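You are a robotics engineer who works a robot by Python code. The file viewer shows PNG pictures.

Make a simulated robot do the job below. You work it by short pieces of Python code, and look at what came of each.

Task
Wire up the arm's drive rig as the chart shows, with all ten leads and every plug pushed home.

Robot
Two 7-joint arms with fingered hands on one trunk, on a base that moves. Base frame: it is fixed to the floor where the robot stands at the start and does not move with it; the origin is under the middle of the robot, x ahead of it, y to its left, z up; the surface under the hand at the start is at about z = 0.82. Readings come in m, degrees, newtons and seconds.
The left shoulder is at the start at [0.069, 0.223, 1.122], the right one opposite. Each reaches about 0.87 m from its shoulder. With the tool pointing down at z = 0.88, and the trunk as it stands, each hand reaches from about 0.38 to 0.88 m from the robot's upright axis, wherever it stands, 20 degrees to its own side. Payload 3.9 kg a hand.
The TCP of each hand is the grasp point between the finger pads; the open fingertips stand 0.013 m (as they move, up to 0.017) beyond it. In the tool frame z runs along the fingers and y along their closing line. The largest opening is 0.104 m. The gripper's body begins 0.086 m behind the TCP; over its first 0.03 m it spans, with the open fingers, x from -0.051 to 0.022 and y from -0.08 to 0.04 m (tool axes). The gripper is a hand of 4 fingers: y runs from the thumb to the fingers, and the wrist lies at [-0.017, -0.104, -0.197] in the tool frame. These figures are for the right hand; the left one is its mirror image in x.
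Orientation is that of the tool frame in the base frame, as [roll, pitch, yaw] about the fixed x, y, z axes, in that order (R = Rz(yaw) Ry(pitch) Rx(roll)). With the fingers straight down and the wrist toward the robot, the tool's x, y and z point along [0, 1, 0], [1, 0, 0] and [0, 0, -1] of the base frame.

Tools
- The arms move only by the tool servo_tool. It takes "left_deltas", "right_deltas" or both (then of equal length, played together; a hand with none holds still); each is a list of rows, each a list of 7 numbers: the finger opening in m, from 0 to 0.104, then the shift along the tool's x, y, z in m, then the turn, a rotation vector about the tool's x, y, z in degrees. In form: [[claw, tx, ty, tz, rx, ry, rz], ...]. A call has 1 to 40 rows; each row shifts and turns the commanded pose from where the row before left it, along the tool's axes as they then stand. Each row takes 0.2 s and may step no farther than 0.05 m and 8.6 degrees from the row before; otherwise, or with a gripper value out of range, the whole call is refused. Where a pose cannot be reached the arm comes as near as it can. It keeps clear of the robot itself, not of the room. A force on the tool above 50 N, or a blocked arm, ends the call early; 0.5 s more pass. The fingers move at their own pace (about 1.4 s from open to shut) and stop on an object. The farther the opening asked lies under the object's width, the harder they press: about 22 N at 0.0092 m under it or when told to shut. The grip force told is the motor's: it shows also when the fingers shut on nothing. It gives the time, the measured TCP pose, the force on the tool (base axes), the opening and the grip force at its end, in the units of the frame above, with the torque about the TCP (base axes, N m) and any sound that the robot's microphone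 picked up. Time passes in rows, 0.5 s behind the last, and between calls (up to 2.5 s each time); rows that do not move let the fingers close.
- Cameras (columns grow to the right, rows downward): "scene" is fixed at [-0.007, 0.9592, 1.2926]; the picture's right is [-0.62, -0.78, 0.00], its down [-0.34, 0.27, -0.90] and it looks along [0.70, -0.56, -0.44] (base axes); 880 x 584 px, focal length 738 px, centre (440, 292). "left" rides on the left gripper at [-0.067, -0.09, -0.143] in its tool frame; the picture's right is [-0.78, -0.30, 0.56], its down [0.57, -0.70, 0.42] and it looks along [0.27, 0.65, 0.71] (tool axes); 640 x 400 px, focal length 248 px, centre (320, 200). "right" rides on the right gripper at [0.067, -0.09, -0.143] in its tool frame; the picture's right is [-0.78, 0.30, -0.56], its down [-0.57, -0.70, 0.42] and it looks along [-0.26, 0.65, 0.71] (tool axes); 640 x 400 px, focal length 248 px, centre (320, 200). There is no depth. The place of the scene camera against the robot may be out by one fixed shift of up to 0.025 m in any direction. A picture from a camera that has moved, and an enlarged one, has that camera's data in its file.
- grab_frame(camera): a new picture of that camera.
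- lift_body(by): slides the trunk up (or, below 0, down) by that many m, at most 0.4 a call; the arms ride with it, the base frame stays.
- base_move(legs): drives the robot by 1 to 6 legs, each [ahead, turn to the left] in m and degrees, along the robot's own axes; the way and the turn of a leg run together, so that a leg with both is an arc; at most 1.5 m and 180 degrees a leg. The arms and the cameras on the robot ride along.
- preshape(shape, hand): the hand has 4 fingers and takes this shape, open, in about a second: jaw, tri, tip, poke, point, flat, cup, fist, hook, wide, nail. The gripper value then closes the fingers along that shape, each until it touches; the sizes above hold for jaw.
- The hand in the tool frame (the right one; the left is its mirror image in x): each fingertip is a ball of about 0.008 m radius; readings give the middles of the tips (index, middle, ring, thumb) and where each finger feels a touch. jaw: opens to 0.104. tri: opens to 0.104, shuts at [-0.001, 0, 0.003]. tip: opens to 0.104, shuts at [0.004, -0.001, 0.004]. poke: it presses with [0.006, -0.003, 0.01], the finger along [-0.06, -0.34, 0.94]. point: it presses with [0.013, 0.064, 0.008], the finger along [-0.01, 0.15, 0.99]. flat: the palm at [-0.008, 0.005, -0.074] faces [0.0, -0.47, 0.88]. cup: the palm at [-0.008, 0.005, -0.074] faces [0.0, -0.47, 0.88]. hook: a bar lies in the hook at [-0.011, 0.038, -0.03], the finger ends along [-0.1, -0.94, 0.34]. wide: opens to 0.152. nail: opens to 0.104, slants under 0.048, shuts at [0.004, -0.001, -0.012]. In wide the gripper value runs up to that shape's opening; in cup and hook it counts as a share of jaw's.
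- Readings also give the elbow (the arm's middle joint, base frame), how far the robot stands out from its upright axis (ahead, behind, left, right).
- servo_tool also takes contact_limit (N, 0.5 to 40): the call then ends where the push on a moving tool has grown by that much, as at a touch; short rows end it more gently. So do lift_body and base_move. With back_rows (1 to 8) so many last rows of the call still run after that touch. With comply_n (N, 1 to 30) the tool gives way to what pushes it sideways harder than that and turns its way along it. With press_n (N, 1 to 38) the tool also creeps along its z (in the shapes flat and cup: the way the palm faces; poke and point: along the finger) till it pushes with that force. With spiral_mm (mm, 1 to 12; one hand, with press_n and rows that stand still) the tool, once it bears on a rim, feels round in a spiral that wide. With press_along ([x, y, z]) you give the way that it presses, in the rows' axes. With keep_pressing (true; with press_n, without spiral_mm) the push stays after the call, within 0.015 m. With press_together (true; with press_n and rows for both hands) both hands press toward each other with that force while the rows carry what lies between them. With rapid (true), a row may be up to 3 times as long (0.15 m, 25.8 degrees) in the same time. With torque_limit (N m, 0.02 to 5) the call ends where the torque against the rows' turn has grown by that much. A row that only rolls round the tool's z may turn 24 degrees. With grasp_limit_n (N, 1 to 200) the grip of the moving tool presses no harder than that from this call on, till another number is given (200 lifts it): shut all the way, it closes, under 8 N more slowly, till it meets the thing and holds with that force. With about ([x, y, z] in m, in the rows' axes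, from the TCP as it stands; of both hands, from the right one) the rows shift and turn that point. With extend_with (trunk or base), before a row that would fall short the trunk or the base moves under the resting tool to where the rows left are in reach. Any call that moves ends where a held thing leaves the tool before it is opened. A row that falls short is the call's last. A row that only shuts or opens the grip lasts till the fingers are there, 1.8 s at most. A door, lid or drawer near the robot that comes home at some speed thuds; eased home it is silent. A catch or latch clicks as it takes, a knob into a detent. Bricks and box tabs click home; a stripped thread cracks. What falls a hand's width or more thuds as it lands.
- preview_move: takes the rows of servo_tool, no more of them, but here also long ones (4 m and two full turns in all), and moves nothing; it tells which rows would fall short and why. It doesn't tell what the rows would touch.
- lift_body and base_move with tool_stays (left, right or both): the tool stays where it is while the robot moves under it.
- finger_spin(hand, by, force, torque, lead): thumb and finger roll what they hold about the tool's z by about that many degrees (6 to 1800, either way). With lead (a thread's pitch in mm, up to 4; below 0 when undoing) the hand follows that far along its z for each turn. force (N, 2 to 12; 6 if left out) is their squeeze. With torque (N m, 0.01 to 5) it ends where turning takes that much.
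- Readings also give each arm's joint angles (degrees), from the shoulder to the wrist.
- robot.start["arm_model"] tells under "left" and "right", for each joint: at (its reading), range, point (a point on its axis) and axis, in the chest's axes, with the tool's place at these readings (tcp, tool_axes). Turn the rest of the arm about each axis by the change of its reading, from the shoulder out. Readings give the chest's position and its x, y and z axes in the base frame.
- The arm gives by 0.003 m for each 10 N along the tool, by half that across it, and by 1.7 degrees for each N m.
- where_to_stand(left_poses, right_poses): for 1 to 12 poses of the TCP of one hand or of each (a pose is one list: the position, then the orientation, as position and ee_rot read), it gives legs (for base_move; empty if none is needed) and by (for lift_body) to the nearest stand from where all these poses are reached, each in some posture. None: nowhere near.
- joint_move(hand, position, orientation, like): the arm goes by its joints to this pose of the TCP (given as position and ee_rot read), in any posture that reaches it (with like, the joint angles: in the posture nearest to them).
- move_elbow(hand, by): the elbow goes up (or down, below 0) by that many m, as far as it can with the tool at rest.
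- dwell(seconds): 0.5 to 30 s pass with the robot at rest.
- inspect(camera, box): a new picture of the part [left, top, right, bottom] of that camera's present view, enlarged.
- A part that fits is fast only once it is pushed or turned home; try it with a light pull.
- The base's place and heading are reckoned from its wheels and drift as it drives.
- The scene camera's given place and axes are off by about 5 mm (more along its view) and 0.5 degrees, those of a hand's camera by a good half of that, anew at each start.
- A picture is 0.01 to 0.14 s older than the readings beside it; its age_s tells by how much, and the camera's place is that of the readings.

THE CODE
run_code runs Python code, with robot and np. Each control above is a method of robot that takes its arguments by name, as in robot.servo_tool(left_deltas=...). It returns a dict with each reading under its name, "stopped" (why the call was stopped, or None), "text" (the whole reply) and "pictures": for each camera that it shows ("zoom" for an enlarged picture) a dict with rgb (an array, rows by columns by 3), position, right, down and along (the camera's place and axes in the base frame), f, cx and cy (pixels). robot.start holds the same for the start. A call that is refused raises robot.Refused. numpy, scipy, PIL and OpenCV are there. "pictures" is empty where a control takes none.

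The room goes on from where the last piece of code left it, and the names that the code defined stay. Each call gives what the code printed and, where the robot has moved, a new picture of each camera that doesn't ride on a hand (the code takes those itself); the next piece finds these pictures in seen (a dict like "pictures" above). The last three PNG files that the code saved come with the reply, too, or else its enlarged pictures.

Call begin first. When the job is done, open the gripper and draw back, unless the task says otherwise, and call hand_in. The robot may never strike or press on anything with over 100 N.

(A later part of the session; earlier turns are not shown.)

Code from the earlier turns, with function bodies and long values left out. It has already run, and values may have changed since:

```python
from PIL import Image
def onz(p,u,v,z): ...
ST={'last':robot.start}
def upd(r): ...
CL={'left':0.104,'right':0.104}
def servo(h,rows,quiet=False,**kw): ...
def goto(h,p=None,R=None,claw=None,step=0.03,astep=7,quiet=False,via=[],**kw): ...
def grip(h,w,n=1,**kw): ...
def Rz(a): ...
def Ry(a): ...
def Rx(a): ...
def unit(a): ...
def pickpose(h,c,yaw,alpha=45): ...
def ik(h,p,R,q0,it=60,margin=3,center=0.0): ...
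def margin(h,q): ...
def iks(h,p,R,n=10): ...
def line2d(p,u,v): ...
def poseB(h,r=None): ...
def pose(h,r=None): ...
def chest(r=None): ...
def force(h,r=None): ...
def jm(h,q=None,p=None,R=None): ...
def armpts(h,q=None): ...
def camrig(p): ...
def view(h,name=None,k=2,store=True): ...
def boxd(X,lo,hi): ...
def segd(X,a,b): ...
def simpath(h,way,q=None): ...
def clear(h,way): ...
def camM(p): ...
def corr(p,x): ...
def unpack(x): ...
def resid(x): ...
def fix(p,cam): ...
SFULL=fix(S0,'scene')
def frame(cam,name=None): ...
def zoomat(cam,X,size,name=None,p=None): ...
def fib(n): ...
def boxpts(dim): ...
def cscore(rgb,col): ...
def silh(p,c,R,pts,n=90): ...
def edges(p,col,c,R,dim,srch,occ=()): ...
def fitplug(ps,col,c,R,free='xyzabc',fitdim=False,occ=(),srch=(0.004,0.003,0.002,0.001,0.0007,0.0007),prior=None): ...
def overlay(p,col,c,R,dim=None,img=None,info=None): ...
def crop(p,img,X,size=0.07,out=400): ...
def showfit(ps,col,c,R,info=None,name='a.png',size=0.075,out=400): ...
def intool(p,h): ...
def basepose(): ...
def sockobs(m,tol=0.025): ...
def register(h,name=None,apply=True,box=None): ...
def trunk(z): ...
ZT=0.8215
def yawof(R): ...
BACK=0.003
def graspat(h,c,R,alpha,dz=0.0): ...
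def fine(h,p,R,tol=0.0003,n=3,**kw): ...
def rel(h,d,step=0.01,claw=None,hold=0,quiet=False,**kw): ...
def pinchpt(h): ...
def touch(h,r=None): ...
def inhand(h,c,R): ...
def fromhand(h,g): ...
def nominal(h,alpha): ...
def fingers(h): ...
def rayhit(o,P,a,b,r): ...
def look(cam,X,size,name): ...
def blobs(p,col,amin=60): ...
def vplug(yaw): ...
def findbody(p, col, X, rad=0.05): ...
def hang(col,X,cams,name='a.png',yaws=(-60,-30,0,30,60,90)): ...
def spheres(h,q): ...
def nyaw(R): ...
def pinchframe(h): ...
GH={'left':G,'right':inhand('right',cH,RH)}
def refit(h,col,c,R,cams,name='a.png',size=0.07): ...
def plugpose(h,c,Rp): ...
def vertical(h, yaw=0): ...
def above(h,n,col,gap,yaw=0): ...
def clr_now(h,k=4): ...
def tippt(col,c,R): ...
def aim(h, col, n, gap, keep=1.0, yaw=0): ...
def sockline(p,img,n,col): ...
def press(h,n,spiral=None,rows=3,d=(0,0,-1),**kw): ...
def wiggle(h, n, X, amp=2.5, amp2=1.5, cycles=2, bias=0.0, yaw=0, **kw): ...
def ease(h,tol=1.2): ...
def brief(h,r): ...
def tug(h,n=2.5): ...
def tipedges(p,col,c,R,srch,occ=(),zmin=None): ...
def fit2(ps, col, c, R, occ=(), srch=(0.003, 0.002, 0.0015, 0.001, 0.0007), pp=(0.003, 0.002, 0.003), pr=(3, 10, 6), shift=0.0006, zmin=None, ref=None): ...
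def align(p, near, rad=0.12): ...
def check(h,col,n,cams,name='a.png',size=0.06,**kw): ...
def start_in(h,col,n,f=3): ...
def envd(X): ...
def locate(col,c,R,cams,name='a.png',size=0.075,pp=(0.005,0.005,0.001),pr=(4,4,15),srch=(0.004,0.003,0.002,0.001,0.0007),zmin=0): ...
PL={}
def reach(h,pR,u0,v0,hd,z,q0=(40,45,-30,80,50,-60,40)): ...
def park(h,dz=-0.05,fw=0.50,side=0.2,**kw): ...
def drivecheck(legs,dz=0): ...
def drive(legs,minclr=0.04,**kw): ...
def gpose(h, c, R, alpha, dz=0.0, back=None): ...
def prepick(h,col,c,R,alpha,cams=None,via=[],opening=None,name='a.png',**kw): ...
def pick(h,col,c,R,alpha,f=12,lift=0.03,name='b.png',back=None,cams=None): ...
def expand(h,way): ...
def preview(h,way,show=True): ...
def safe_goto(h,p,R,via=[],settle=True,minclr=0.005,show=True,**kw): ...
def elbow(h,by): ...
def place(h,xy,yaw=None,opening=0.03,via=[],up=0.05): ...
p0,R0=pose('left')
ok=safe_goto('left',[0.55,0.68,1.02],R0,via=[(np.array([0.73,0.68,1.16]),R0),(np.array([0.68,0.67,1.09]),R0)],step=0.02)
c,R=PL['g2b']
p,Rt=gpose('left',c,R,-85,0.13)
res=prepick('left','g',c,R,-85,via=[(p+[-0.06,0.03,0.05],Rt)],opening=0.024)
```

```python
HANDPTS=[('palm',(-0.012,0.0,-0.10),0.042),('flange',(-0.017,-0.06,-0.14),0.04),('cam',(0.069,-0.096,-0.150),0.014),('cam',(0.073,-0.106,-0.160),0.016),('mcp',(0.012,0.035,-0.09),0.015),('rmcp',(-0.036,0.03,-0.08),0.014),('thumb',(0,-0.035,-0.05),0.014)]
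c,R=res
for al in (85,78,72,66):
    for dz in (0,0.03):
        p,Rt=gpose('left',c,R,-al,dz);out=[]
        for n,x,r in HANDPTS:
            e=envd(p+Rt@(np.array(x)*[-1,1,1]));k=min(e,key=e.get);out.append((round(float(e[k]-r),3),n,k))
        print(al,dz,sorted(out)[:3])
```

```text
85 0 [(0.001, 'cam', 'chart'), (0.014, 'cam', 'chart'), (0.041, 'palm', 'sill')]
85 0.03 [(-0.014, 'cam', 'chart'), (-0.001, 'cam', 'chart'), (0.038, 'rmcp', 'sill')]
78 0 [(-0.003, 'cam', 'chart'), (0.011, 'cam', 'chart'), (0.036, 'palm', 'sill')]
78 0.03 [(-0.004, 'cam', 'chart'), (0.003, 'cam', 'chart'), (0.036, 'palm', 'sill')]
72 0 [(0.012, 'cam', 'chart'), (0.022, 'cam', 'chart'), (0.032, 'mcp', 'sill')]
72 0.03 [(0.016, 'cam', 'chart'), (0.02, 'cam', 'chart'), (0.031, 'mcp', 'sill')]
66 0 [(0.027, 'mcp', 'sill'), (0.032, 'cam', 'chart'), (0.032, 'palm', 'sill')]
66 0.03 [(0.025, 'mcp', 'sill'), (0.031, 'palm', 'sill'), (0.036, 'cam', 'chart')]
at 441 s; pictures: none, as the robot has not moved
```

```python
p,Rt=gpose('left',c,R,-66,0.03)
ok=safe_goto('left',p,Rt,step=0.01,astep=4)
if ok:
    c,R,_=locate('g',c,R,['left'],'a.png',pp=(0.003,0.003,0.0004),pr=(2,2,5))
    c,R,ps=pick('left','g',c,R,-66,f=12,lift=0.02,back=0.0);clr_now('left')
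```

```text
left err 2.9 0.4 q [ 46  57 -40  77  38 -71 101] F [ 0.2 -0.1 -0. ] w 0.0233 clr 0.022 mcp sill now 0.027 mcp
plug [1.0053 0.1434 0.8268] yaw 106.0 pitch/roll [0.4 1.4] 34 / 34 sd [0.2 0.2 0.4 2.  2.  1.1]
(array([-0.8, -2.2,  0.4]), 0.26)
down True tips z 0.0088 0.0106 off [-2.4  1.1  4.4] [[-0.0034, 0.0198, 0.0134], None, None, None]
left p [1.0036 0.1459 0.8321] F [0.4 0.2 2.7] w 0.0118 g 9.4 i--t stop  {}
left p [1.0015 0.1466 0.8516] F [-0.7 -1.1 -1.1] w 0.0112 g 5.3 i--t stop  {}
[-0.0079, 0.0126, 0.0045] [0.0001, -0.0148, 0.0037]
tip [1.002  0.1417 0.8455] axis [-0.24   0.97  -0.022] nyaw 46.3 34 / 36 sd [0.5 0.3 1.3 4.9 3.3 2.2] shift [] align []
[(np.float64(0.027), 'mcp', 'sill'), (np.float64(0.034), 'cam', 'chart'), (np.float64(0.035), 'palm', 'sill'), (np.float64(0.037), 'cam', 'chart')]
at 451 s; pictures: scene, a.png, b.png
```

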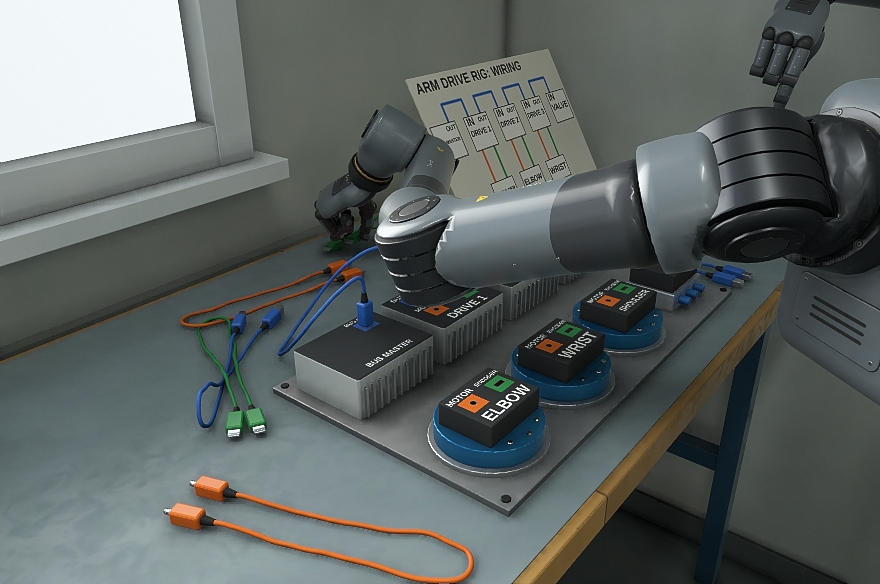

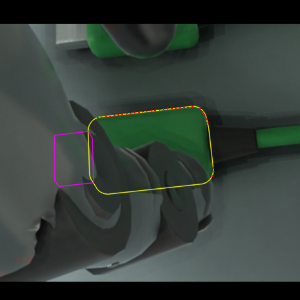

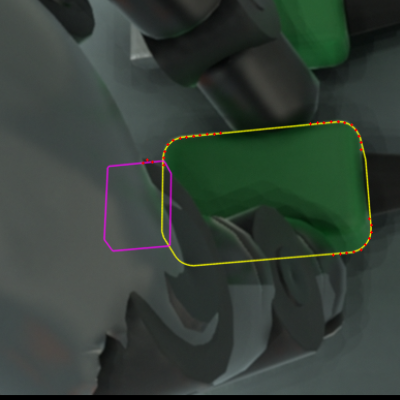

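```python
grip('left',0,1,grasp_limit_n=16)
p0,R0=pose('left')
ok=safe_goto('left',[0.93,0.28,1.06],R0,via=[(p0+[-0.04,0.03,0.04],R0),(np.array([0.94,0.22,0.98]),R0)],step=0.015)
if ok:
    look('scene',[1.0,0.15,0.88],300,'a.png')
    trunk(1.25)
    look('scene',[1.0,0.15,0.88],300,'b.png')
    trunk(1.40);upd(robot.dwell(seconds=1));print(pose('left')[0],ST['last']['left_grip_width'],touch('left'))
```

```text
left p [1.0017 0.1468 0.8512] F [-0.1 -0.1 -0.2] w 0.0126 g 7.7 i--t stop  {}
left err 2.0 0.0 q [ 28  88  -9 104  64 -85  95] F [ 0.2  0.  -0.1] w 0.0119 clr 0.025 elbow motors now 0.157 elbow
chest [0.162  0.2072 1.2488] None
chest [0.1622 0.2064 1.401 ] None
[0.9321 0.2813 1.3591] 0.012 [[-0.006, 0.0091, 0.0041], None, None, [-0.0025, -0.009, 0.0026]]
at 464 s; pictures: scene, a.png, b.png
```

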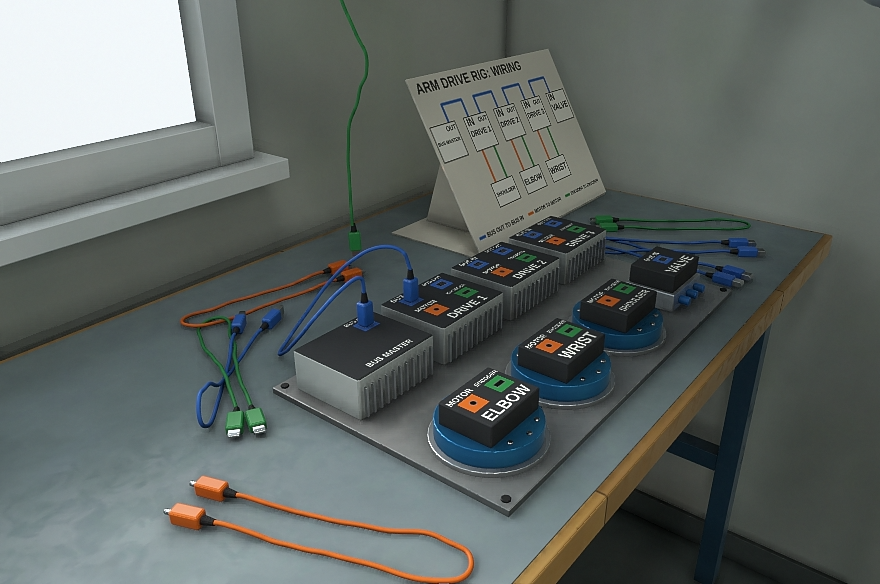

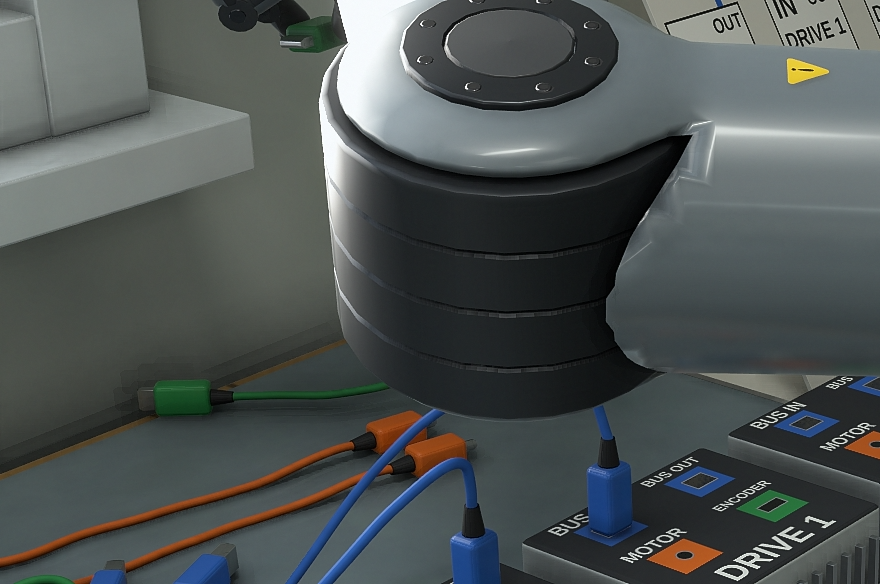

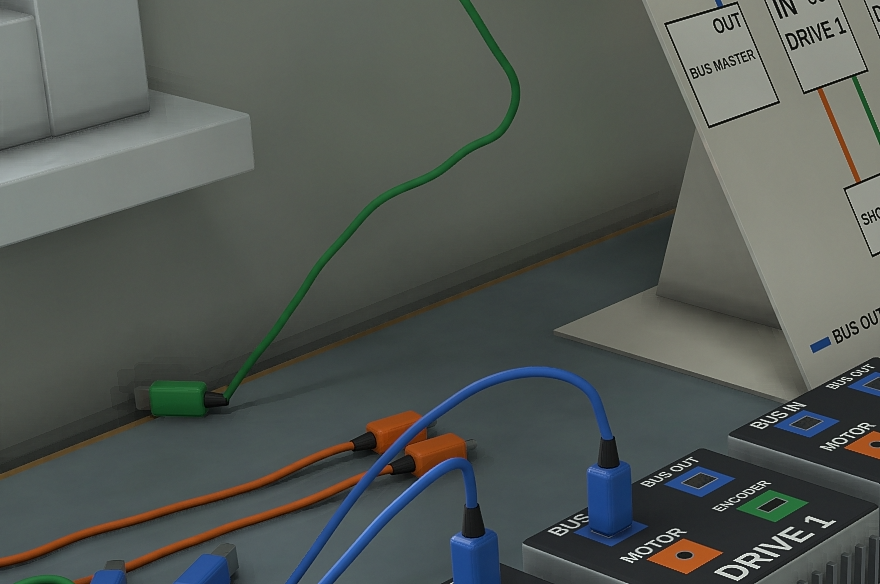

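```python
rel('left',[0.02,0,0.04],step=0.015)
drive([[0,30]])
upd(robot.dwell(seconds=1));print(pose('left')[0],armpts('left')[3:],ST['last']['left_joint angles'])
frame('left','a.png');
```

```text
left p [0.9506 0.2809 1.399 ] F [ 1.  -0.1  0.2] w 0.0109 g 7.4 i--t stop  {}
base [ 0.1622  0.2071 -3.7927] None clr (np.float64(0.092), 'right elbow', 'wallR') []
[0.8053 0.6693 1.3981] [[0.3759 0.6886 1.4186]
 [0.4787 0.6743 1.4636]
 [0.6827 0.6396 1.5845]
 [0.7115 0.6564 1.5407]] [41.0, 84.8, -15.0, 95.8, 62.8, -90.1, 89.4]
at 471 s; pictures: scene, a.png
```

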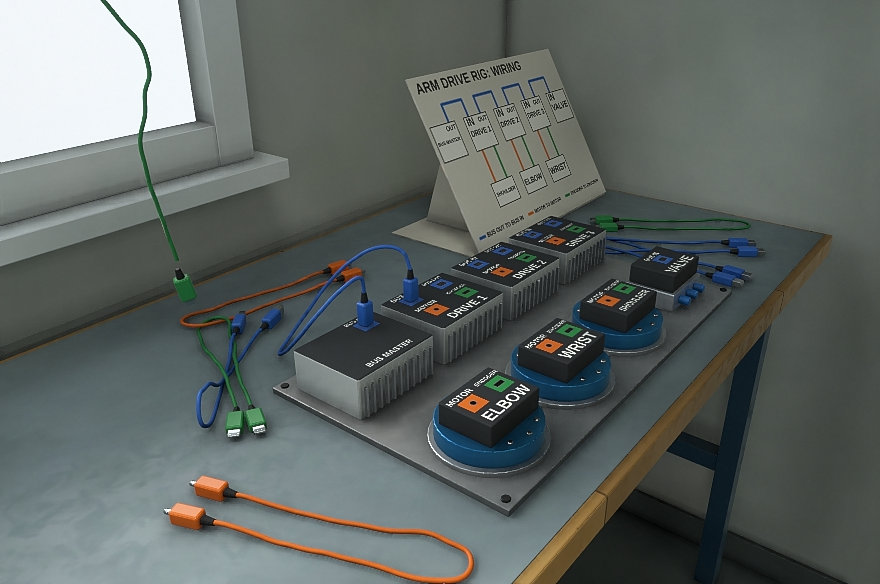

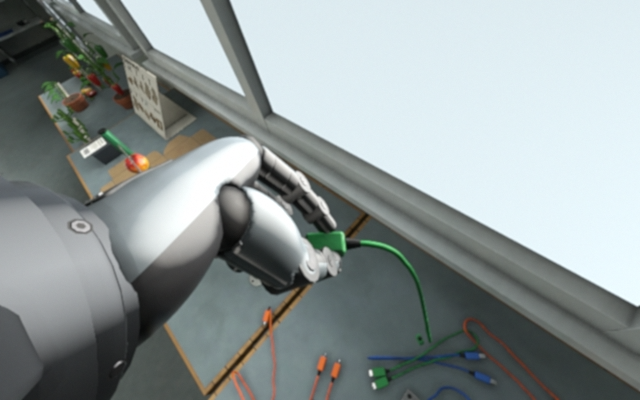

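```python
p0,R0=pose('left')
ok=safe_goto('left',[0.85,0.78,1.39],R0,step=0.015)
upd(robot.dwell(seconds=2))
trunk(1.27)
look('scene',[0.88,0.72,0.86],330,'a.png')
ok=ok and safe_goto('left',[0.76,0.78,1.03],R0,via=[(np.array([0.79,0.79,1.17]),R0)],step=0.015)
frame('left','b.png');
```

```text
left err 0.8 0.0 q [ 56  77 -23  65  58 -82  68] F [-0.   0.   0.1] w 0.0109 clr 0.229 rmcp pole now 0.23 rmcp
chest [0.1609 0.207  1.2715] None
left err 1.6 0.0 q [ -2  83  -5  94  56 -55  88] F [ 0.1 -0.6  0.2] w 0.0115 clr 0.104 rmcp pole now 0.115 rmcp
at 486 s; pictures: scene, a.png, b.png
```

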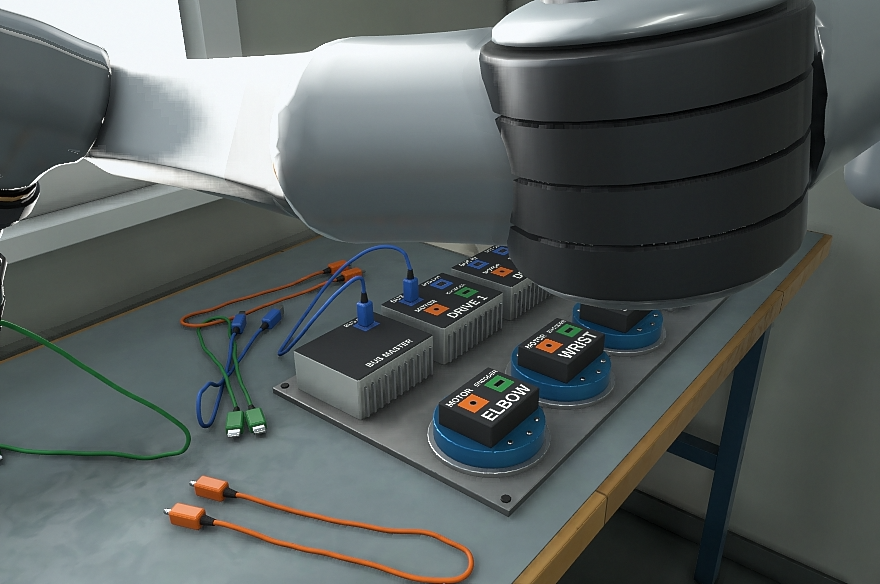

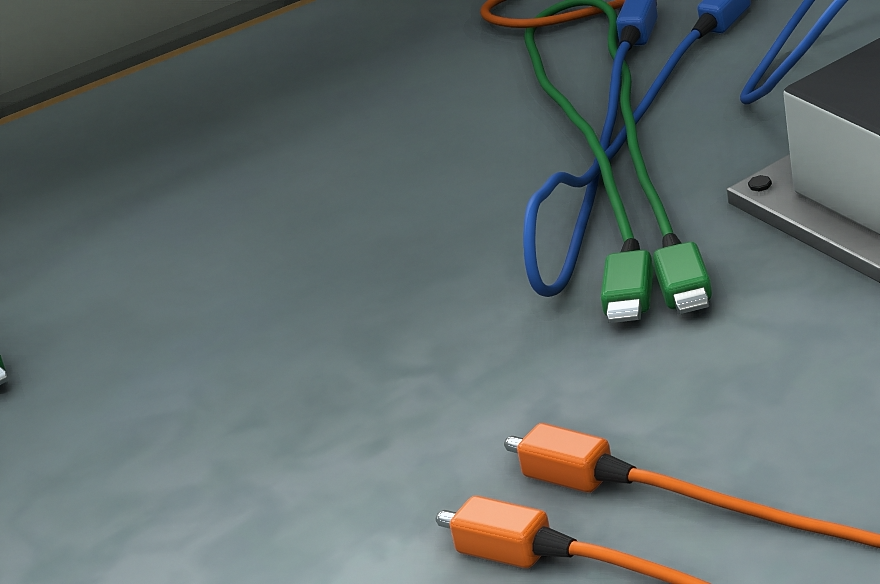

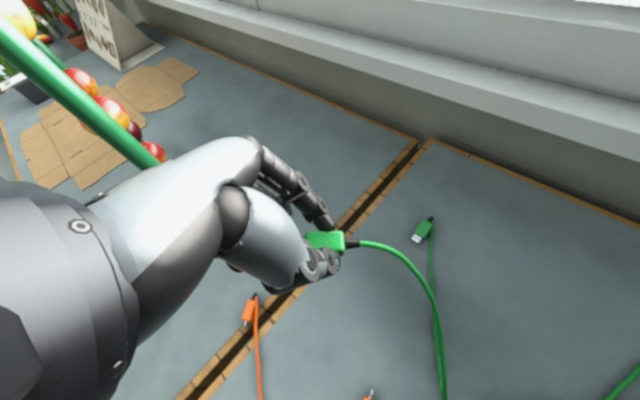

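```python
place('left',[0.80,0.80],125,via=[(np.array([0.81,0.83,0.93]),R0)],up=0.10)
safe_goto('left',*pickpose('left',[0.72,0.62,1.10],-90,85))
frame('left','b.png');register('left');
```

```text
left err 1.2 0.1 q [ 17  60 -25  60  51 -35  65] F [ 0.3  0.2 -0.1] w 0.0102 clr 0.064 thumb table now 0.065 thumb
left p [0.7984 0.8027 0.8327] F [-0.6  0.6  1.1] w 0.0108 g 9.4 i--t stop stopped in row 11 (left hand): the force on the tool changed by as much as was asked; the commanded pose now l {}
left p [0.7967 0.8047 0.8333] F [-0.1  0.2  0.4] w 0.0317 g 0.0  stop  {}
left p [0.7962 0.8035 0.9312] F [-1.   0.   0.5] w 0.0317 g 0.1  stop  {}
left err 2.5 0.3 q [-14  95  11 118  68 -58  55] F [ 0.5 -0.2  0. ] w 0.0317 clr 0.111 rmcp pole now 0.282 rmcp
too few []
at 500 s; pictures: scene, b.png
```

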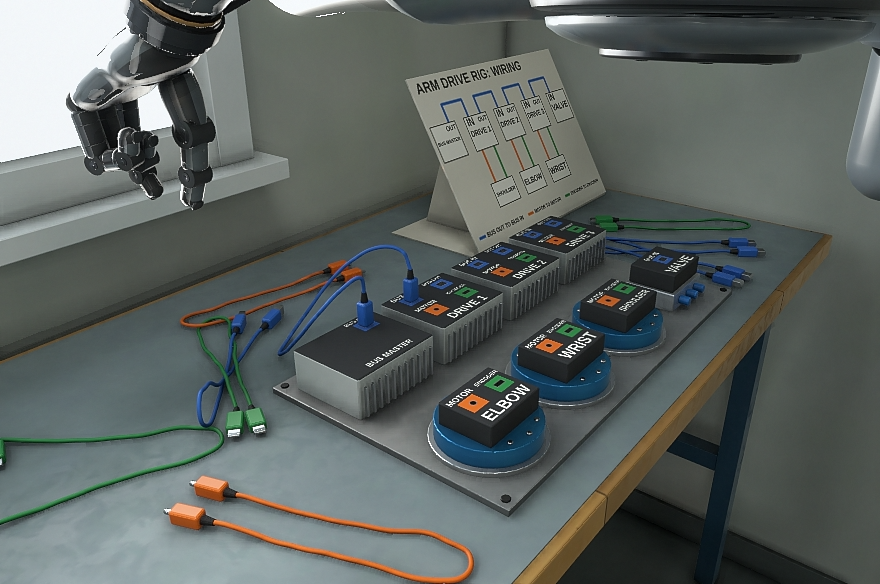

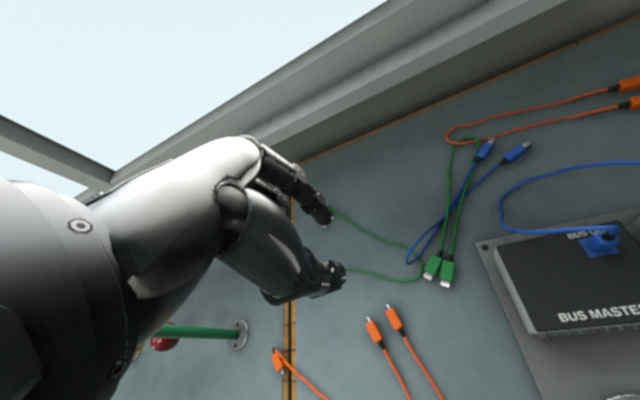

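```python
safe_goto('left',*pickpose('left',[0.62,0.42,1.12],-90,85));register('left')
safe_goto('left',*pickpose('left',[0.84,0.58,1.02],-70,75))
z=look('left',[0.88,0.52,0.83],190,'a.png');look('scene',[0.88,0.52,0.83],200,'b.png');
```

```text
NOT REACHED: left hand would fall short: row 7, 8 (row 7: joint 1, 4 at its end (1 is at the shoulder); short by 0.004 m and 0.0 degrees; another posture of the arm reaches the last pose; with extend_with the robot looks for a place from which the rows are in reach)
too few []
left err 1.9 0.2 q [ 29  69 -30  96  47 -66  76] F [-0.2  0.2  0. ] w 0.0317 clr 0.196 thumb drives now 0.197 thumb
at 503 s; pictures: scene, a.png, b.png
```

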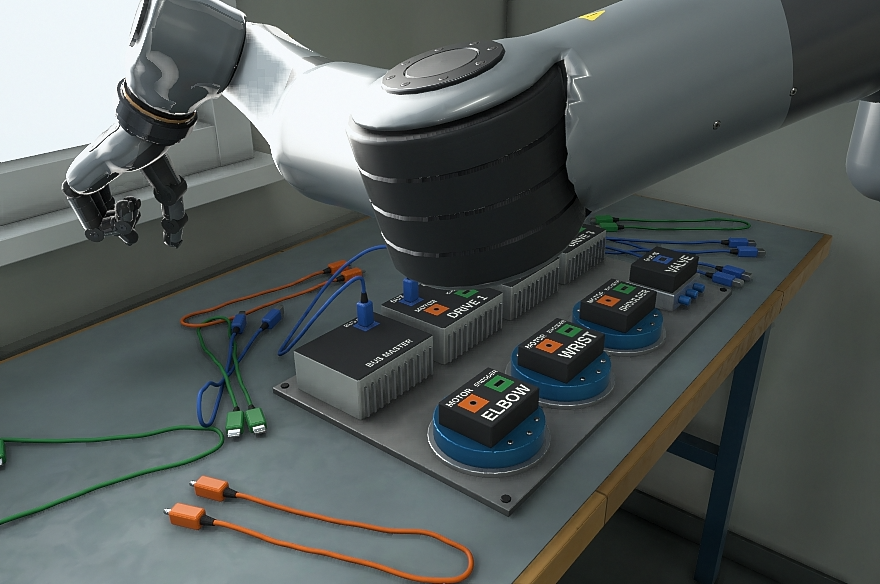

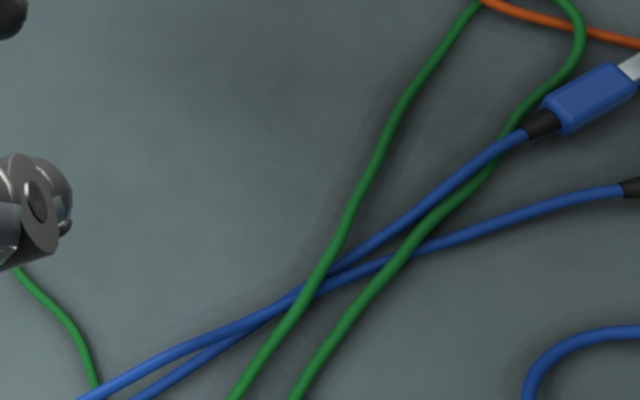

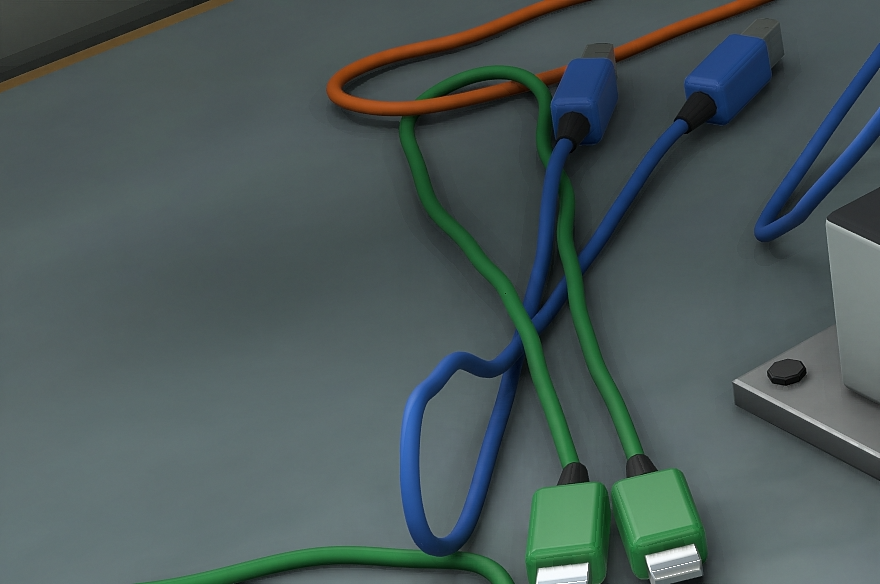

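```python
safe_goto('left',*pickpose('left',[0.72,0.40,1.13],-90,85));register('left')
c=onz(SFULL,272,318,0.8285);c,R,_=locate('b',c,-62,['scene','left'],None)
trunk(1.2)
p,Rt=gpose('left',c,R,56,0.14)
res=prepick('left','b',c,R,56,via=[(p+[-0.02,0.04,0.0],Rt)],opening=0.024);clr_now('left')
```

```text
left err 3.7 0.2 q [ 38  72 -31 131  51 -92  80] F [-0.4  0.2 -0.4] w 0.0317 clr 0.199 thumb drives now 0.248 thumb
register left 5 shift mm [-1.3  2.8  0.3] yaw 0.35 max res 0.12
plug [0.9152 0.392  0.8291] yaw -69.8 pitch/roll [ 3.7 11.5] 134 / 191 sd [0.6 0.4 0.4 1.  1.2 0.7]
chest [0.1633 0.2071 1.2003] None
left err 1.6 0.2 q [ 33  48 -36  85  37 -54  88] F [-0.2 -0.1 -0.4] w 0.0252 clr 0.049 fore plugs now 0.064 fore
plug [0.9159 0.392  0.8292] yaw -69.8 pitch/roll [ 3.7 12.5] 81 / 100 sd [0.2 0.1 0.4 1.5 1.  0.6]
[(np.float64(0.064), 'fore', 'plugs'), (np.float64(0.083), 'flange', 'drives'), (np.float64(0.088), 'palm', 'drives'), (np.float64(0.09), 'rmcp', 'table')]
at 510 s; pictures: scene, a.png
```

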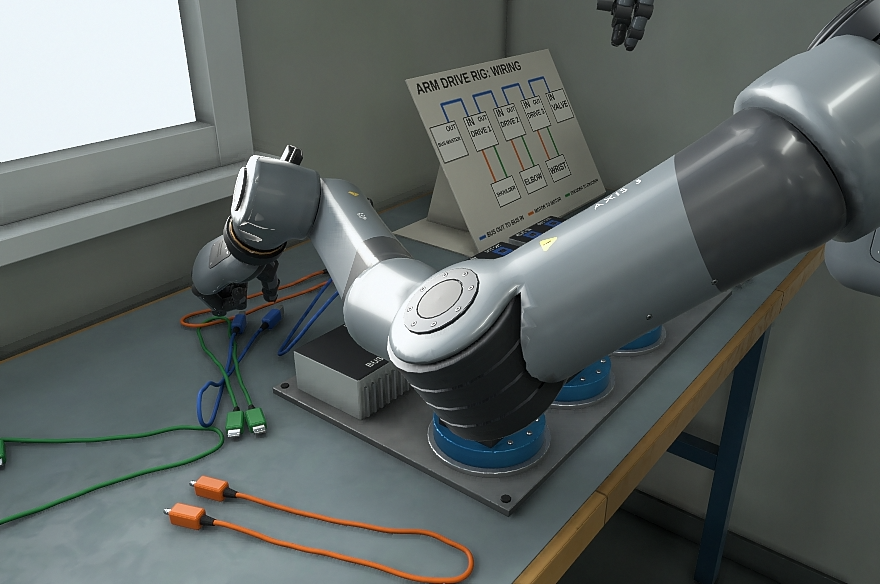

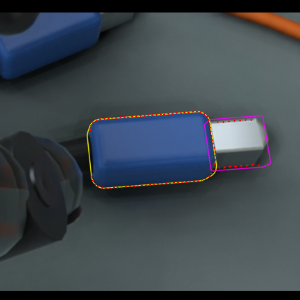

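```python
c,R=res
c2,R2,info=locate('b',[c[0],c[1],ZT+0.008],Rz(yawof(R))@Rx(90),['left'],'a.png',pp=(0.005,0.0006,0.005),pr=(4,15,4));print(R2.round(2))
```

```text
plug [0.9159 0.3921 0.8293] yaw -69.1 pitch/roll [ 1.5 88.5] 96 / 100 sd [0.2 0.2 0.6 2.3 1.2 0.8]
[[ 0.36 -0.   -0.93]
 [-0.93  0.03 -0.36]
 [ 0.03  1.    0.01]]
at 510 s; pictures: a.png
```

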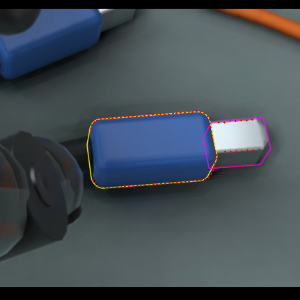

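```python
elbow('left',0.08)
print(clear('left',[gpose('left',c2,R2,58,0.0)])[0])
def pick(h,col,c,R,alpha,f=12,lift=0.03,name='b.png',back=None,cams=None):
    p,Rt=gpose(h,c,R,alpha,0.014,back)
    goto(h,p+[0,0,0.01],Rt,quiet=True,step=0.01);e1=fine(h,p,Rt,tol=0.0008,n=2)
    r=rel(h,[0,0,-0.019],step=0.002,contact_limit=3,quiet=True)
    i,t=pinchpt(h);e=(i+t)/2-(c-R[:,0]*(BACK if back is None else back));print('down',bool(r['stopped']),'tips z',round(i[2]-ZT,4),round(t[2]-ZT,4),'off',(Rz(yawof(R)).T@e*1000).round(1),[k for k in r if 'leant' in k])
    a=[float(x) for x in pose(h)[1].T@[0,0,-1.]]
    servo(h,[[CL[h],0,0,0,0,0,0]]*3+[[0,0,0,0,0,0,0]]*2,press_n=3,press_along=a,grasp_limit_n=f)
    GH[h]=inhand(h,c,R)
    r=rel(h,[0,0,lift],step=0.006,hold=1)
    if r[h+'_grasp_force']<6.5: r=grip(h,0,1,grasp_limit_n=16)
    return check(h,col,None,cams or [h],name,zmin=0)
c,R,ps=pick('left','b',c2,R2,58,lift=0.04)
p0,R0=pose('left')
ok=safe_goto('left',[0.93,0.22,0.97],R0,via=[(p0+[0.02,-0.04,0.07],R0)],step=0.012)
look('scene',[0.88,0.47,0.85],250,'a.png');
```

```text
elbow [0.4549 0.6263 1.1298] [ 48  62 -64  88  45 -41 105] None
(np.float64(-0.011), 'fore', 'plugs', 1, 2)
down True tips z 0.0122 0.0144 off [-0.7  1.6  5.6] []
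left p [0.9153 0.4005 0.8332] F [ 0.1 -0.2  1.7] w 0.0099 g 11.8 i--t stop  {}
left p [0.9132 0.3986 0.8701] F [ 0.2  0.3 -1.3] w 0.0094 g 11.8 i--t stop  {}
tip [0.9158 0.3909 0.8655] axis [ 0.296 -0.952  0.075] nyaw -162.7 48 / 49 sd [0.5 0.2 1.2 3.1 1.6 1.6] shift [] align []
left err 2.0 0.1 q [ 67  38 -67  78  42 -62 114] F [-0.2 -0.2 -0.1] w 0.0094 clr 0.047 fore plugs now 0.107 mcp
at 527 s; pictures: scene, b.png, a.png
```

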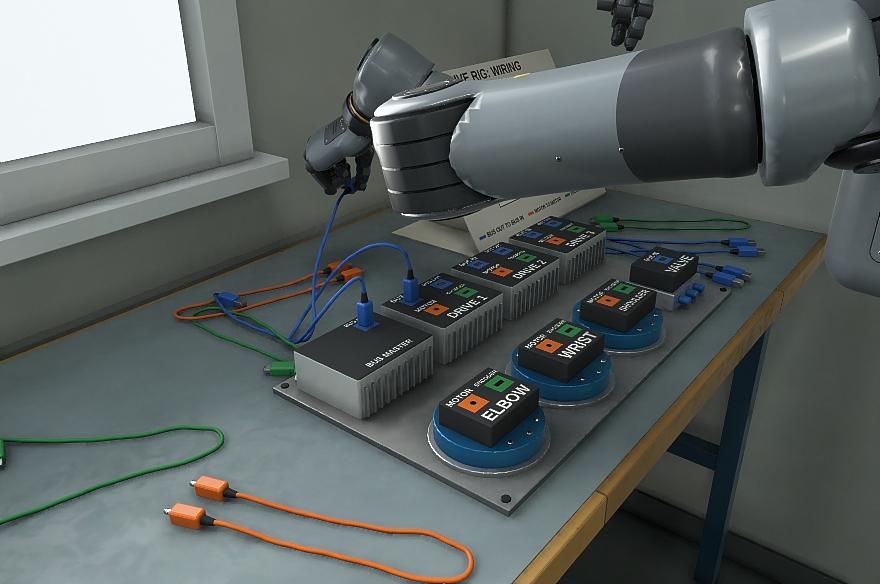

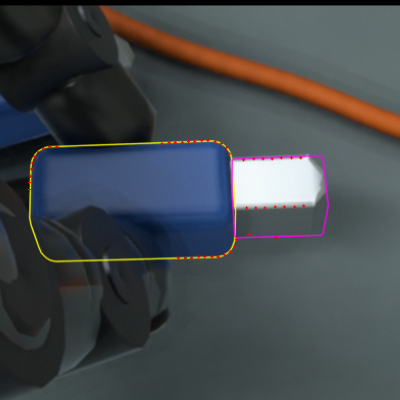

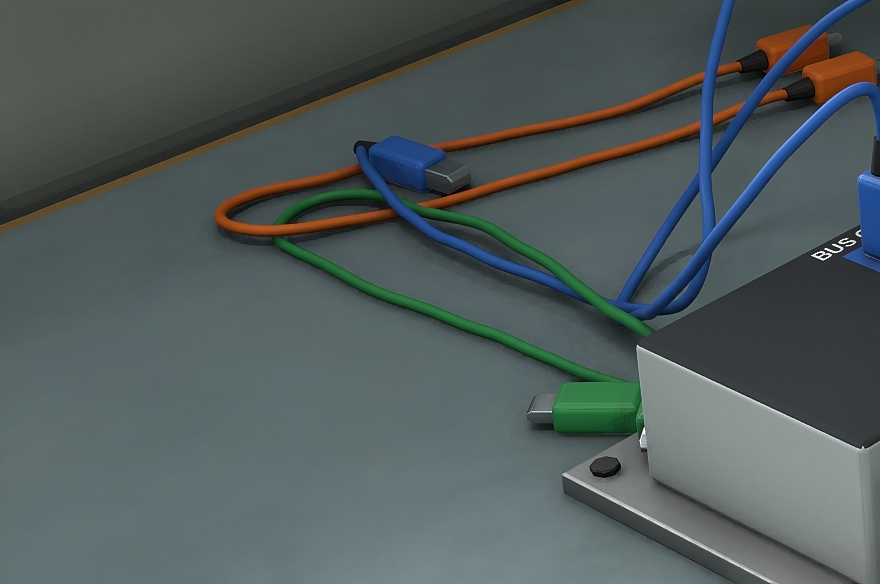

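```python
p0,R0=pose('left')
ok=safe_goto('left',[0.88,0.54,1.07],R0,via=[(np.array([0.93,0.36,1.07]),R0)],step=0.02)
z=look('left',[0.85,0.44,0.83],200,'a.png');look('scene',[0.85,0.44,0.85],200,'b.png');
```

```text
left err 4.1 0.1 q [ 54  83 -50  95  74 -55  82] F [ 0.2  0.2 -0.4] w 0.0092 clr 0.117 mcp sill now 0.207 mcp
at 532 s; pictures: scene, a.png, b.png
```

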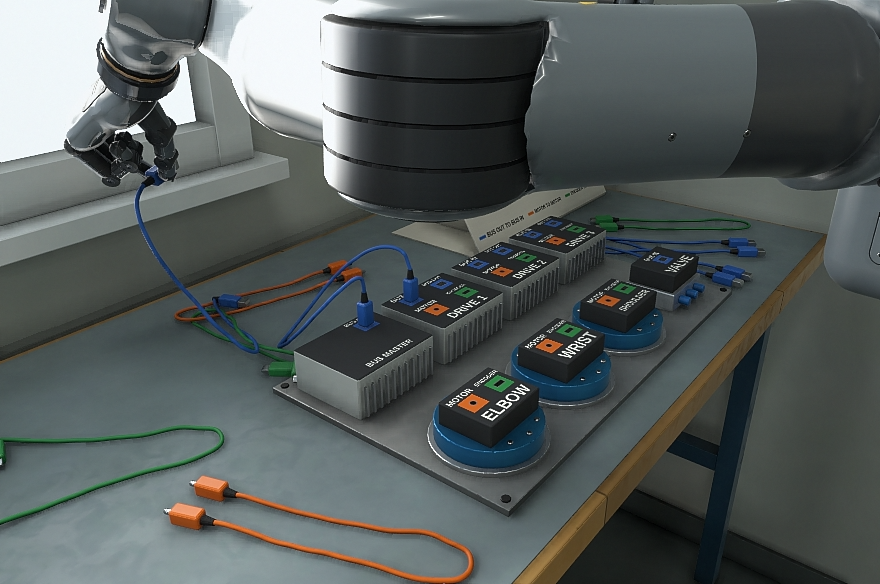

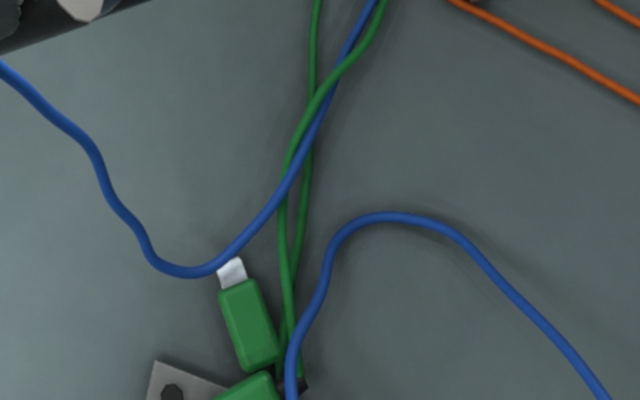

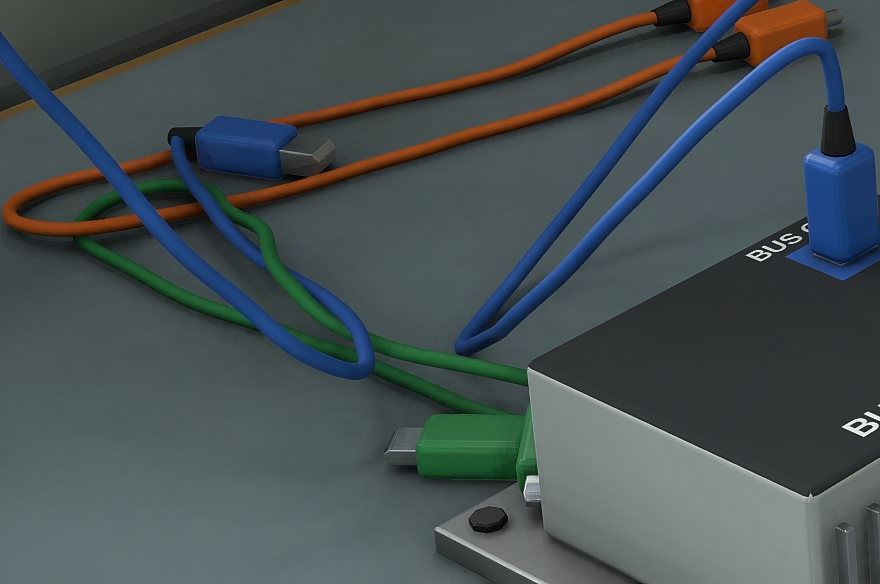

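```python
p0,R0=pose('left')
ok=safe_goto('left',[0.95,0.22,1.10],R0,via=[(np.array([0.93,0.40,1.09]),R0)],step=0.015)
look('scene',[0.90,0.42,0.87],250,'a.png')
trunk(1.29)
look('scene',[0.90,0.42,0.87],250,'b.png');print(pose('left')[0])
```

```text
left err 3.9 0.2 q [ 80  39 -63  74  55 -71 106] F [ 0.2  0.2 -0.2] w 0.0092 clr 0.154 fore other rmcp now 0.17 mcp
chest [0.1647 0.2071 1.2894] None
[0.9478 0.2185 1.1916]
at 540 s; pictures: scene, a.png, b.png
```

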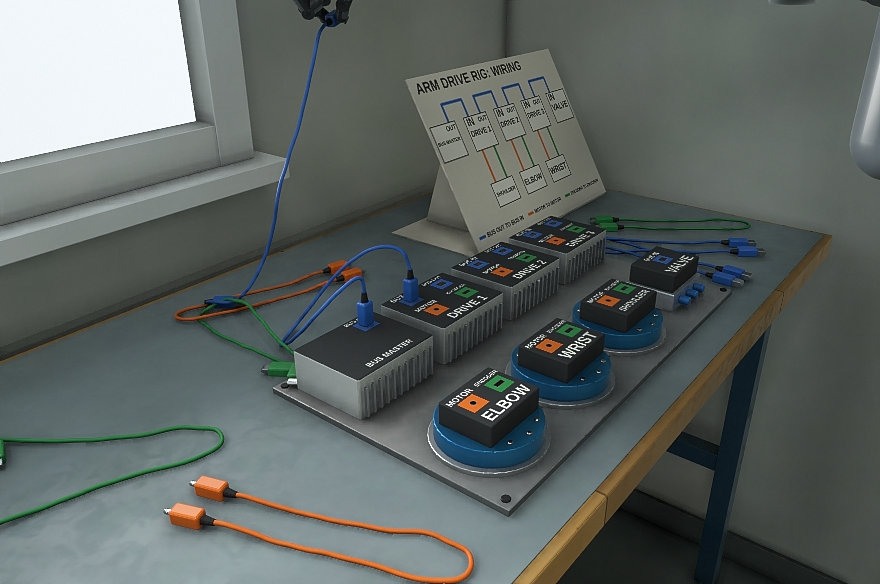

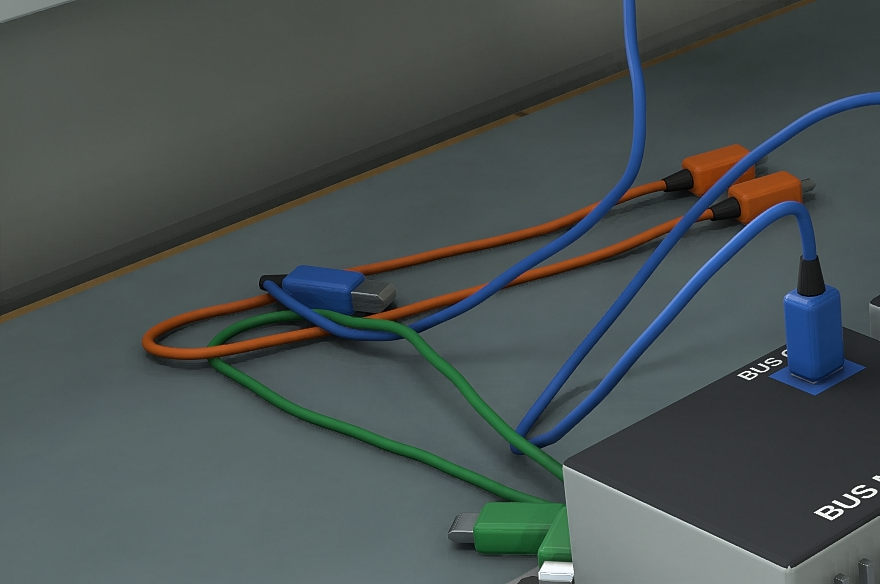

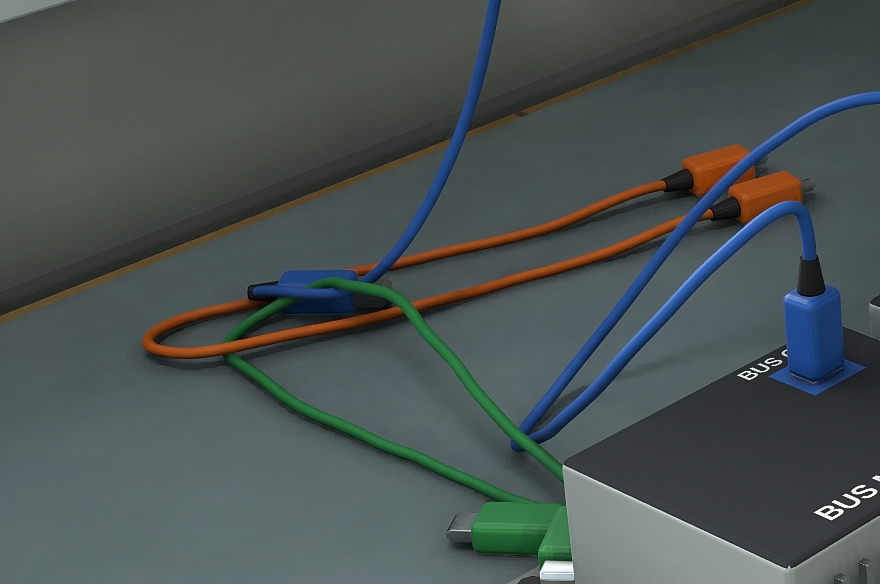

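```python
trunk(1.34);a=look('scene',[0.93,0.42,0.87],200,None)
trunk(1.39);b=look('scene',[0.93,0.42,0.87],200,None)
Image.fromarray(np.hstack([a['rgb'][:,140:740],b['rgb'][:,140:740]])).save('a.png');print(force('left'))
```

```text
chest [0.164  0.2065 1.3393] None
chest [0.1633 0.2077 1.3889] None
[-0.0708 -0.2915 -0.5   ]
at 544 s; pictures: scene, a.png
```

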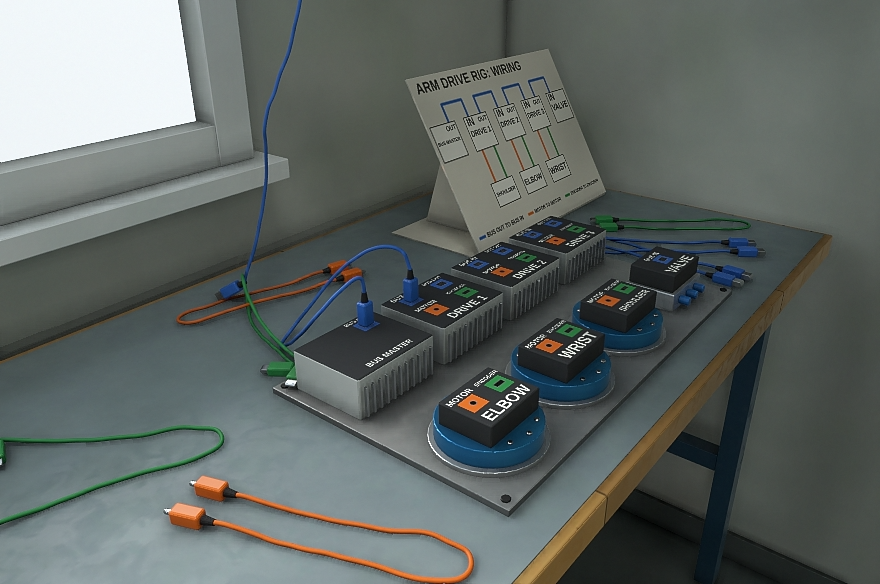

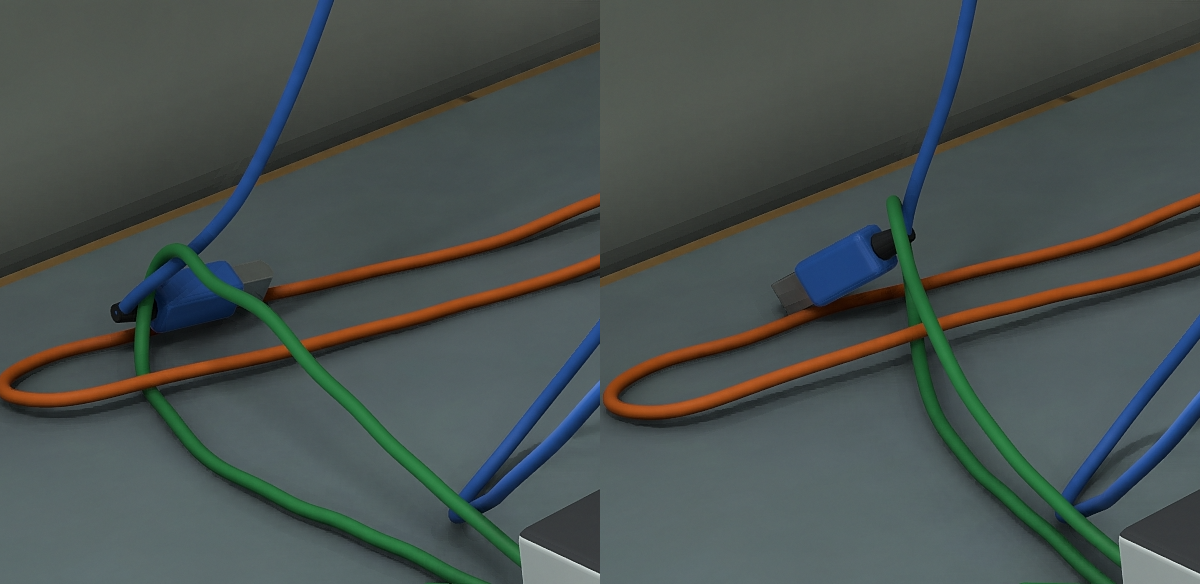

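```python
rel('left',[0,0,0.04],step=0.008);a=look('scene',[0.93,0.40,0.89],200,None)
rel('left',[0,0,0.04],step=0.008);b=look('scene',[0.93,0.40,0.89],200,None)
Image.fromarray(np.hstack([a['rgb'][:,140:740],b['rgb'][:,140:740]])).save('a.png')
```

```text
left p [0.9485 0.2183 1.3342] F [-1.  -0.4 -0.4] w 0.0095 g 12.4 i--t stop  {}
left p [0.947  0.2171 1.3742] F [-0.1  0.9 -1. ] w 0.01 g 12.0 i--t stop  {}
at 549 s; pictures: scene, a.png
```

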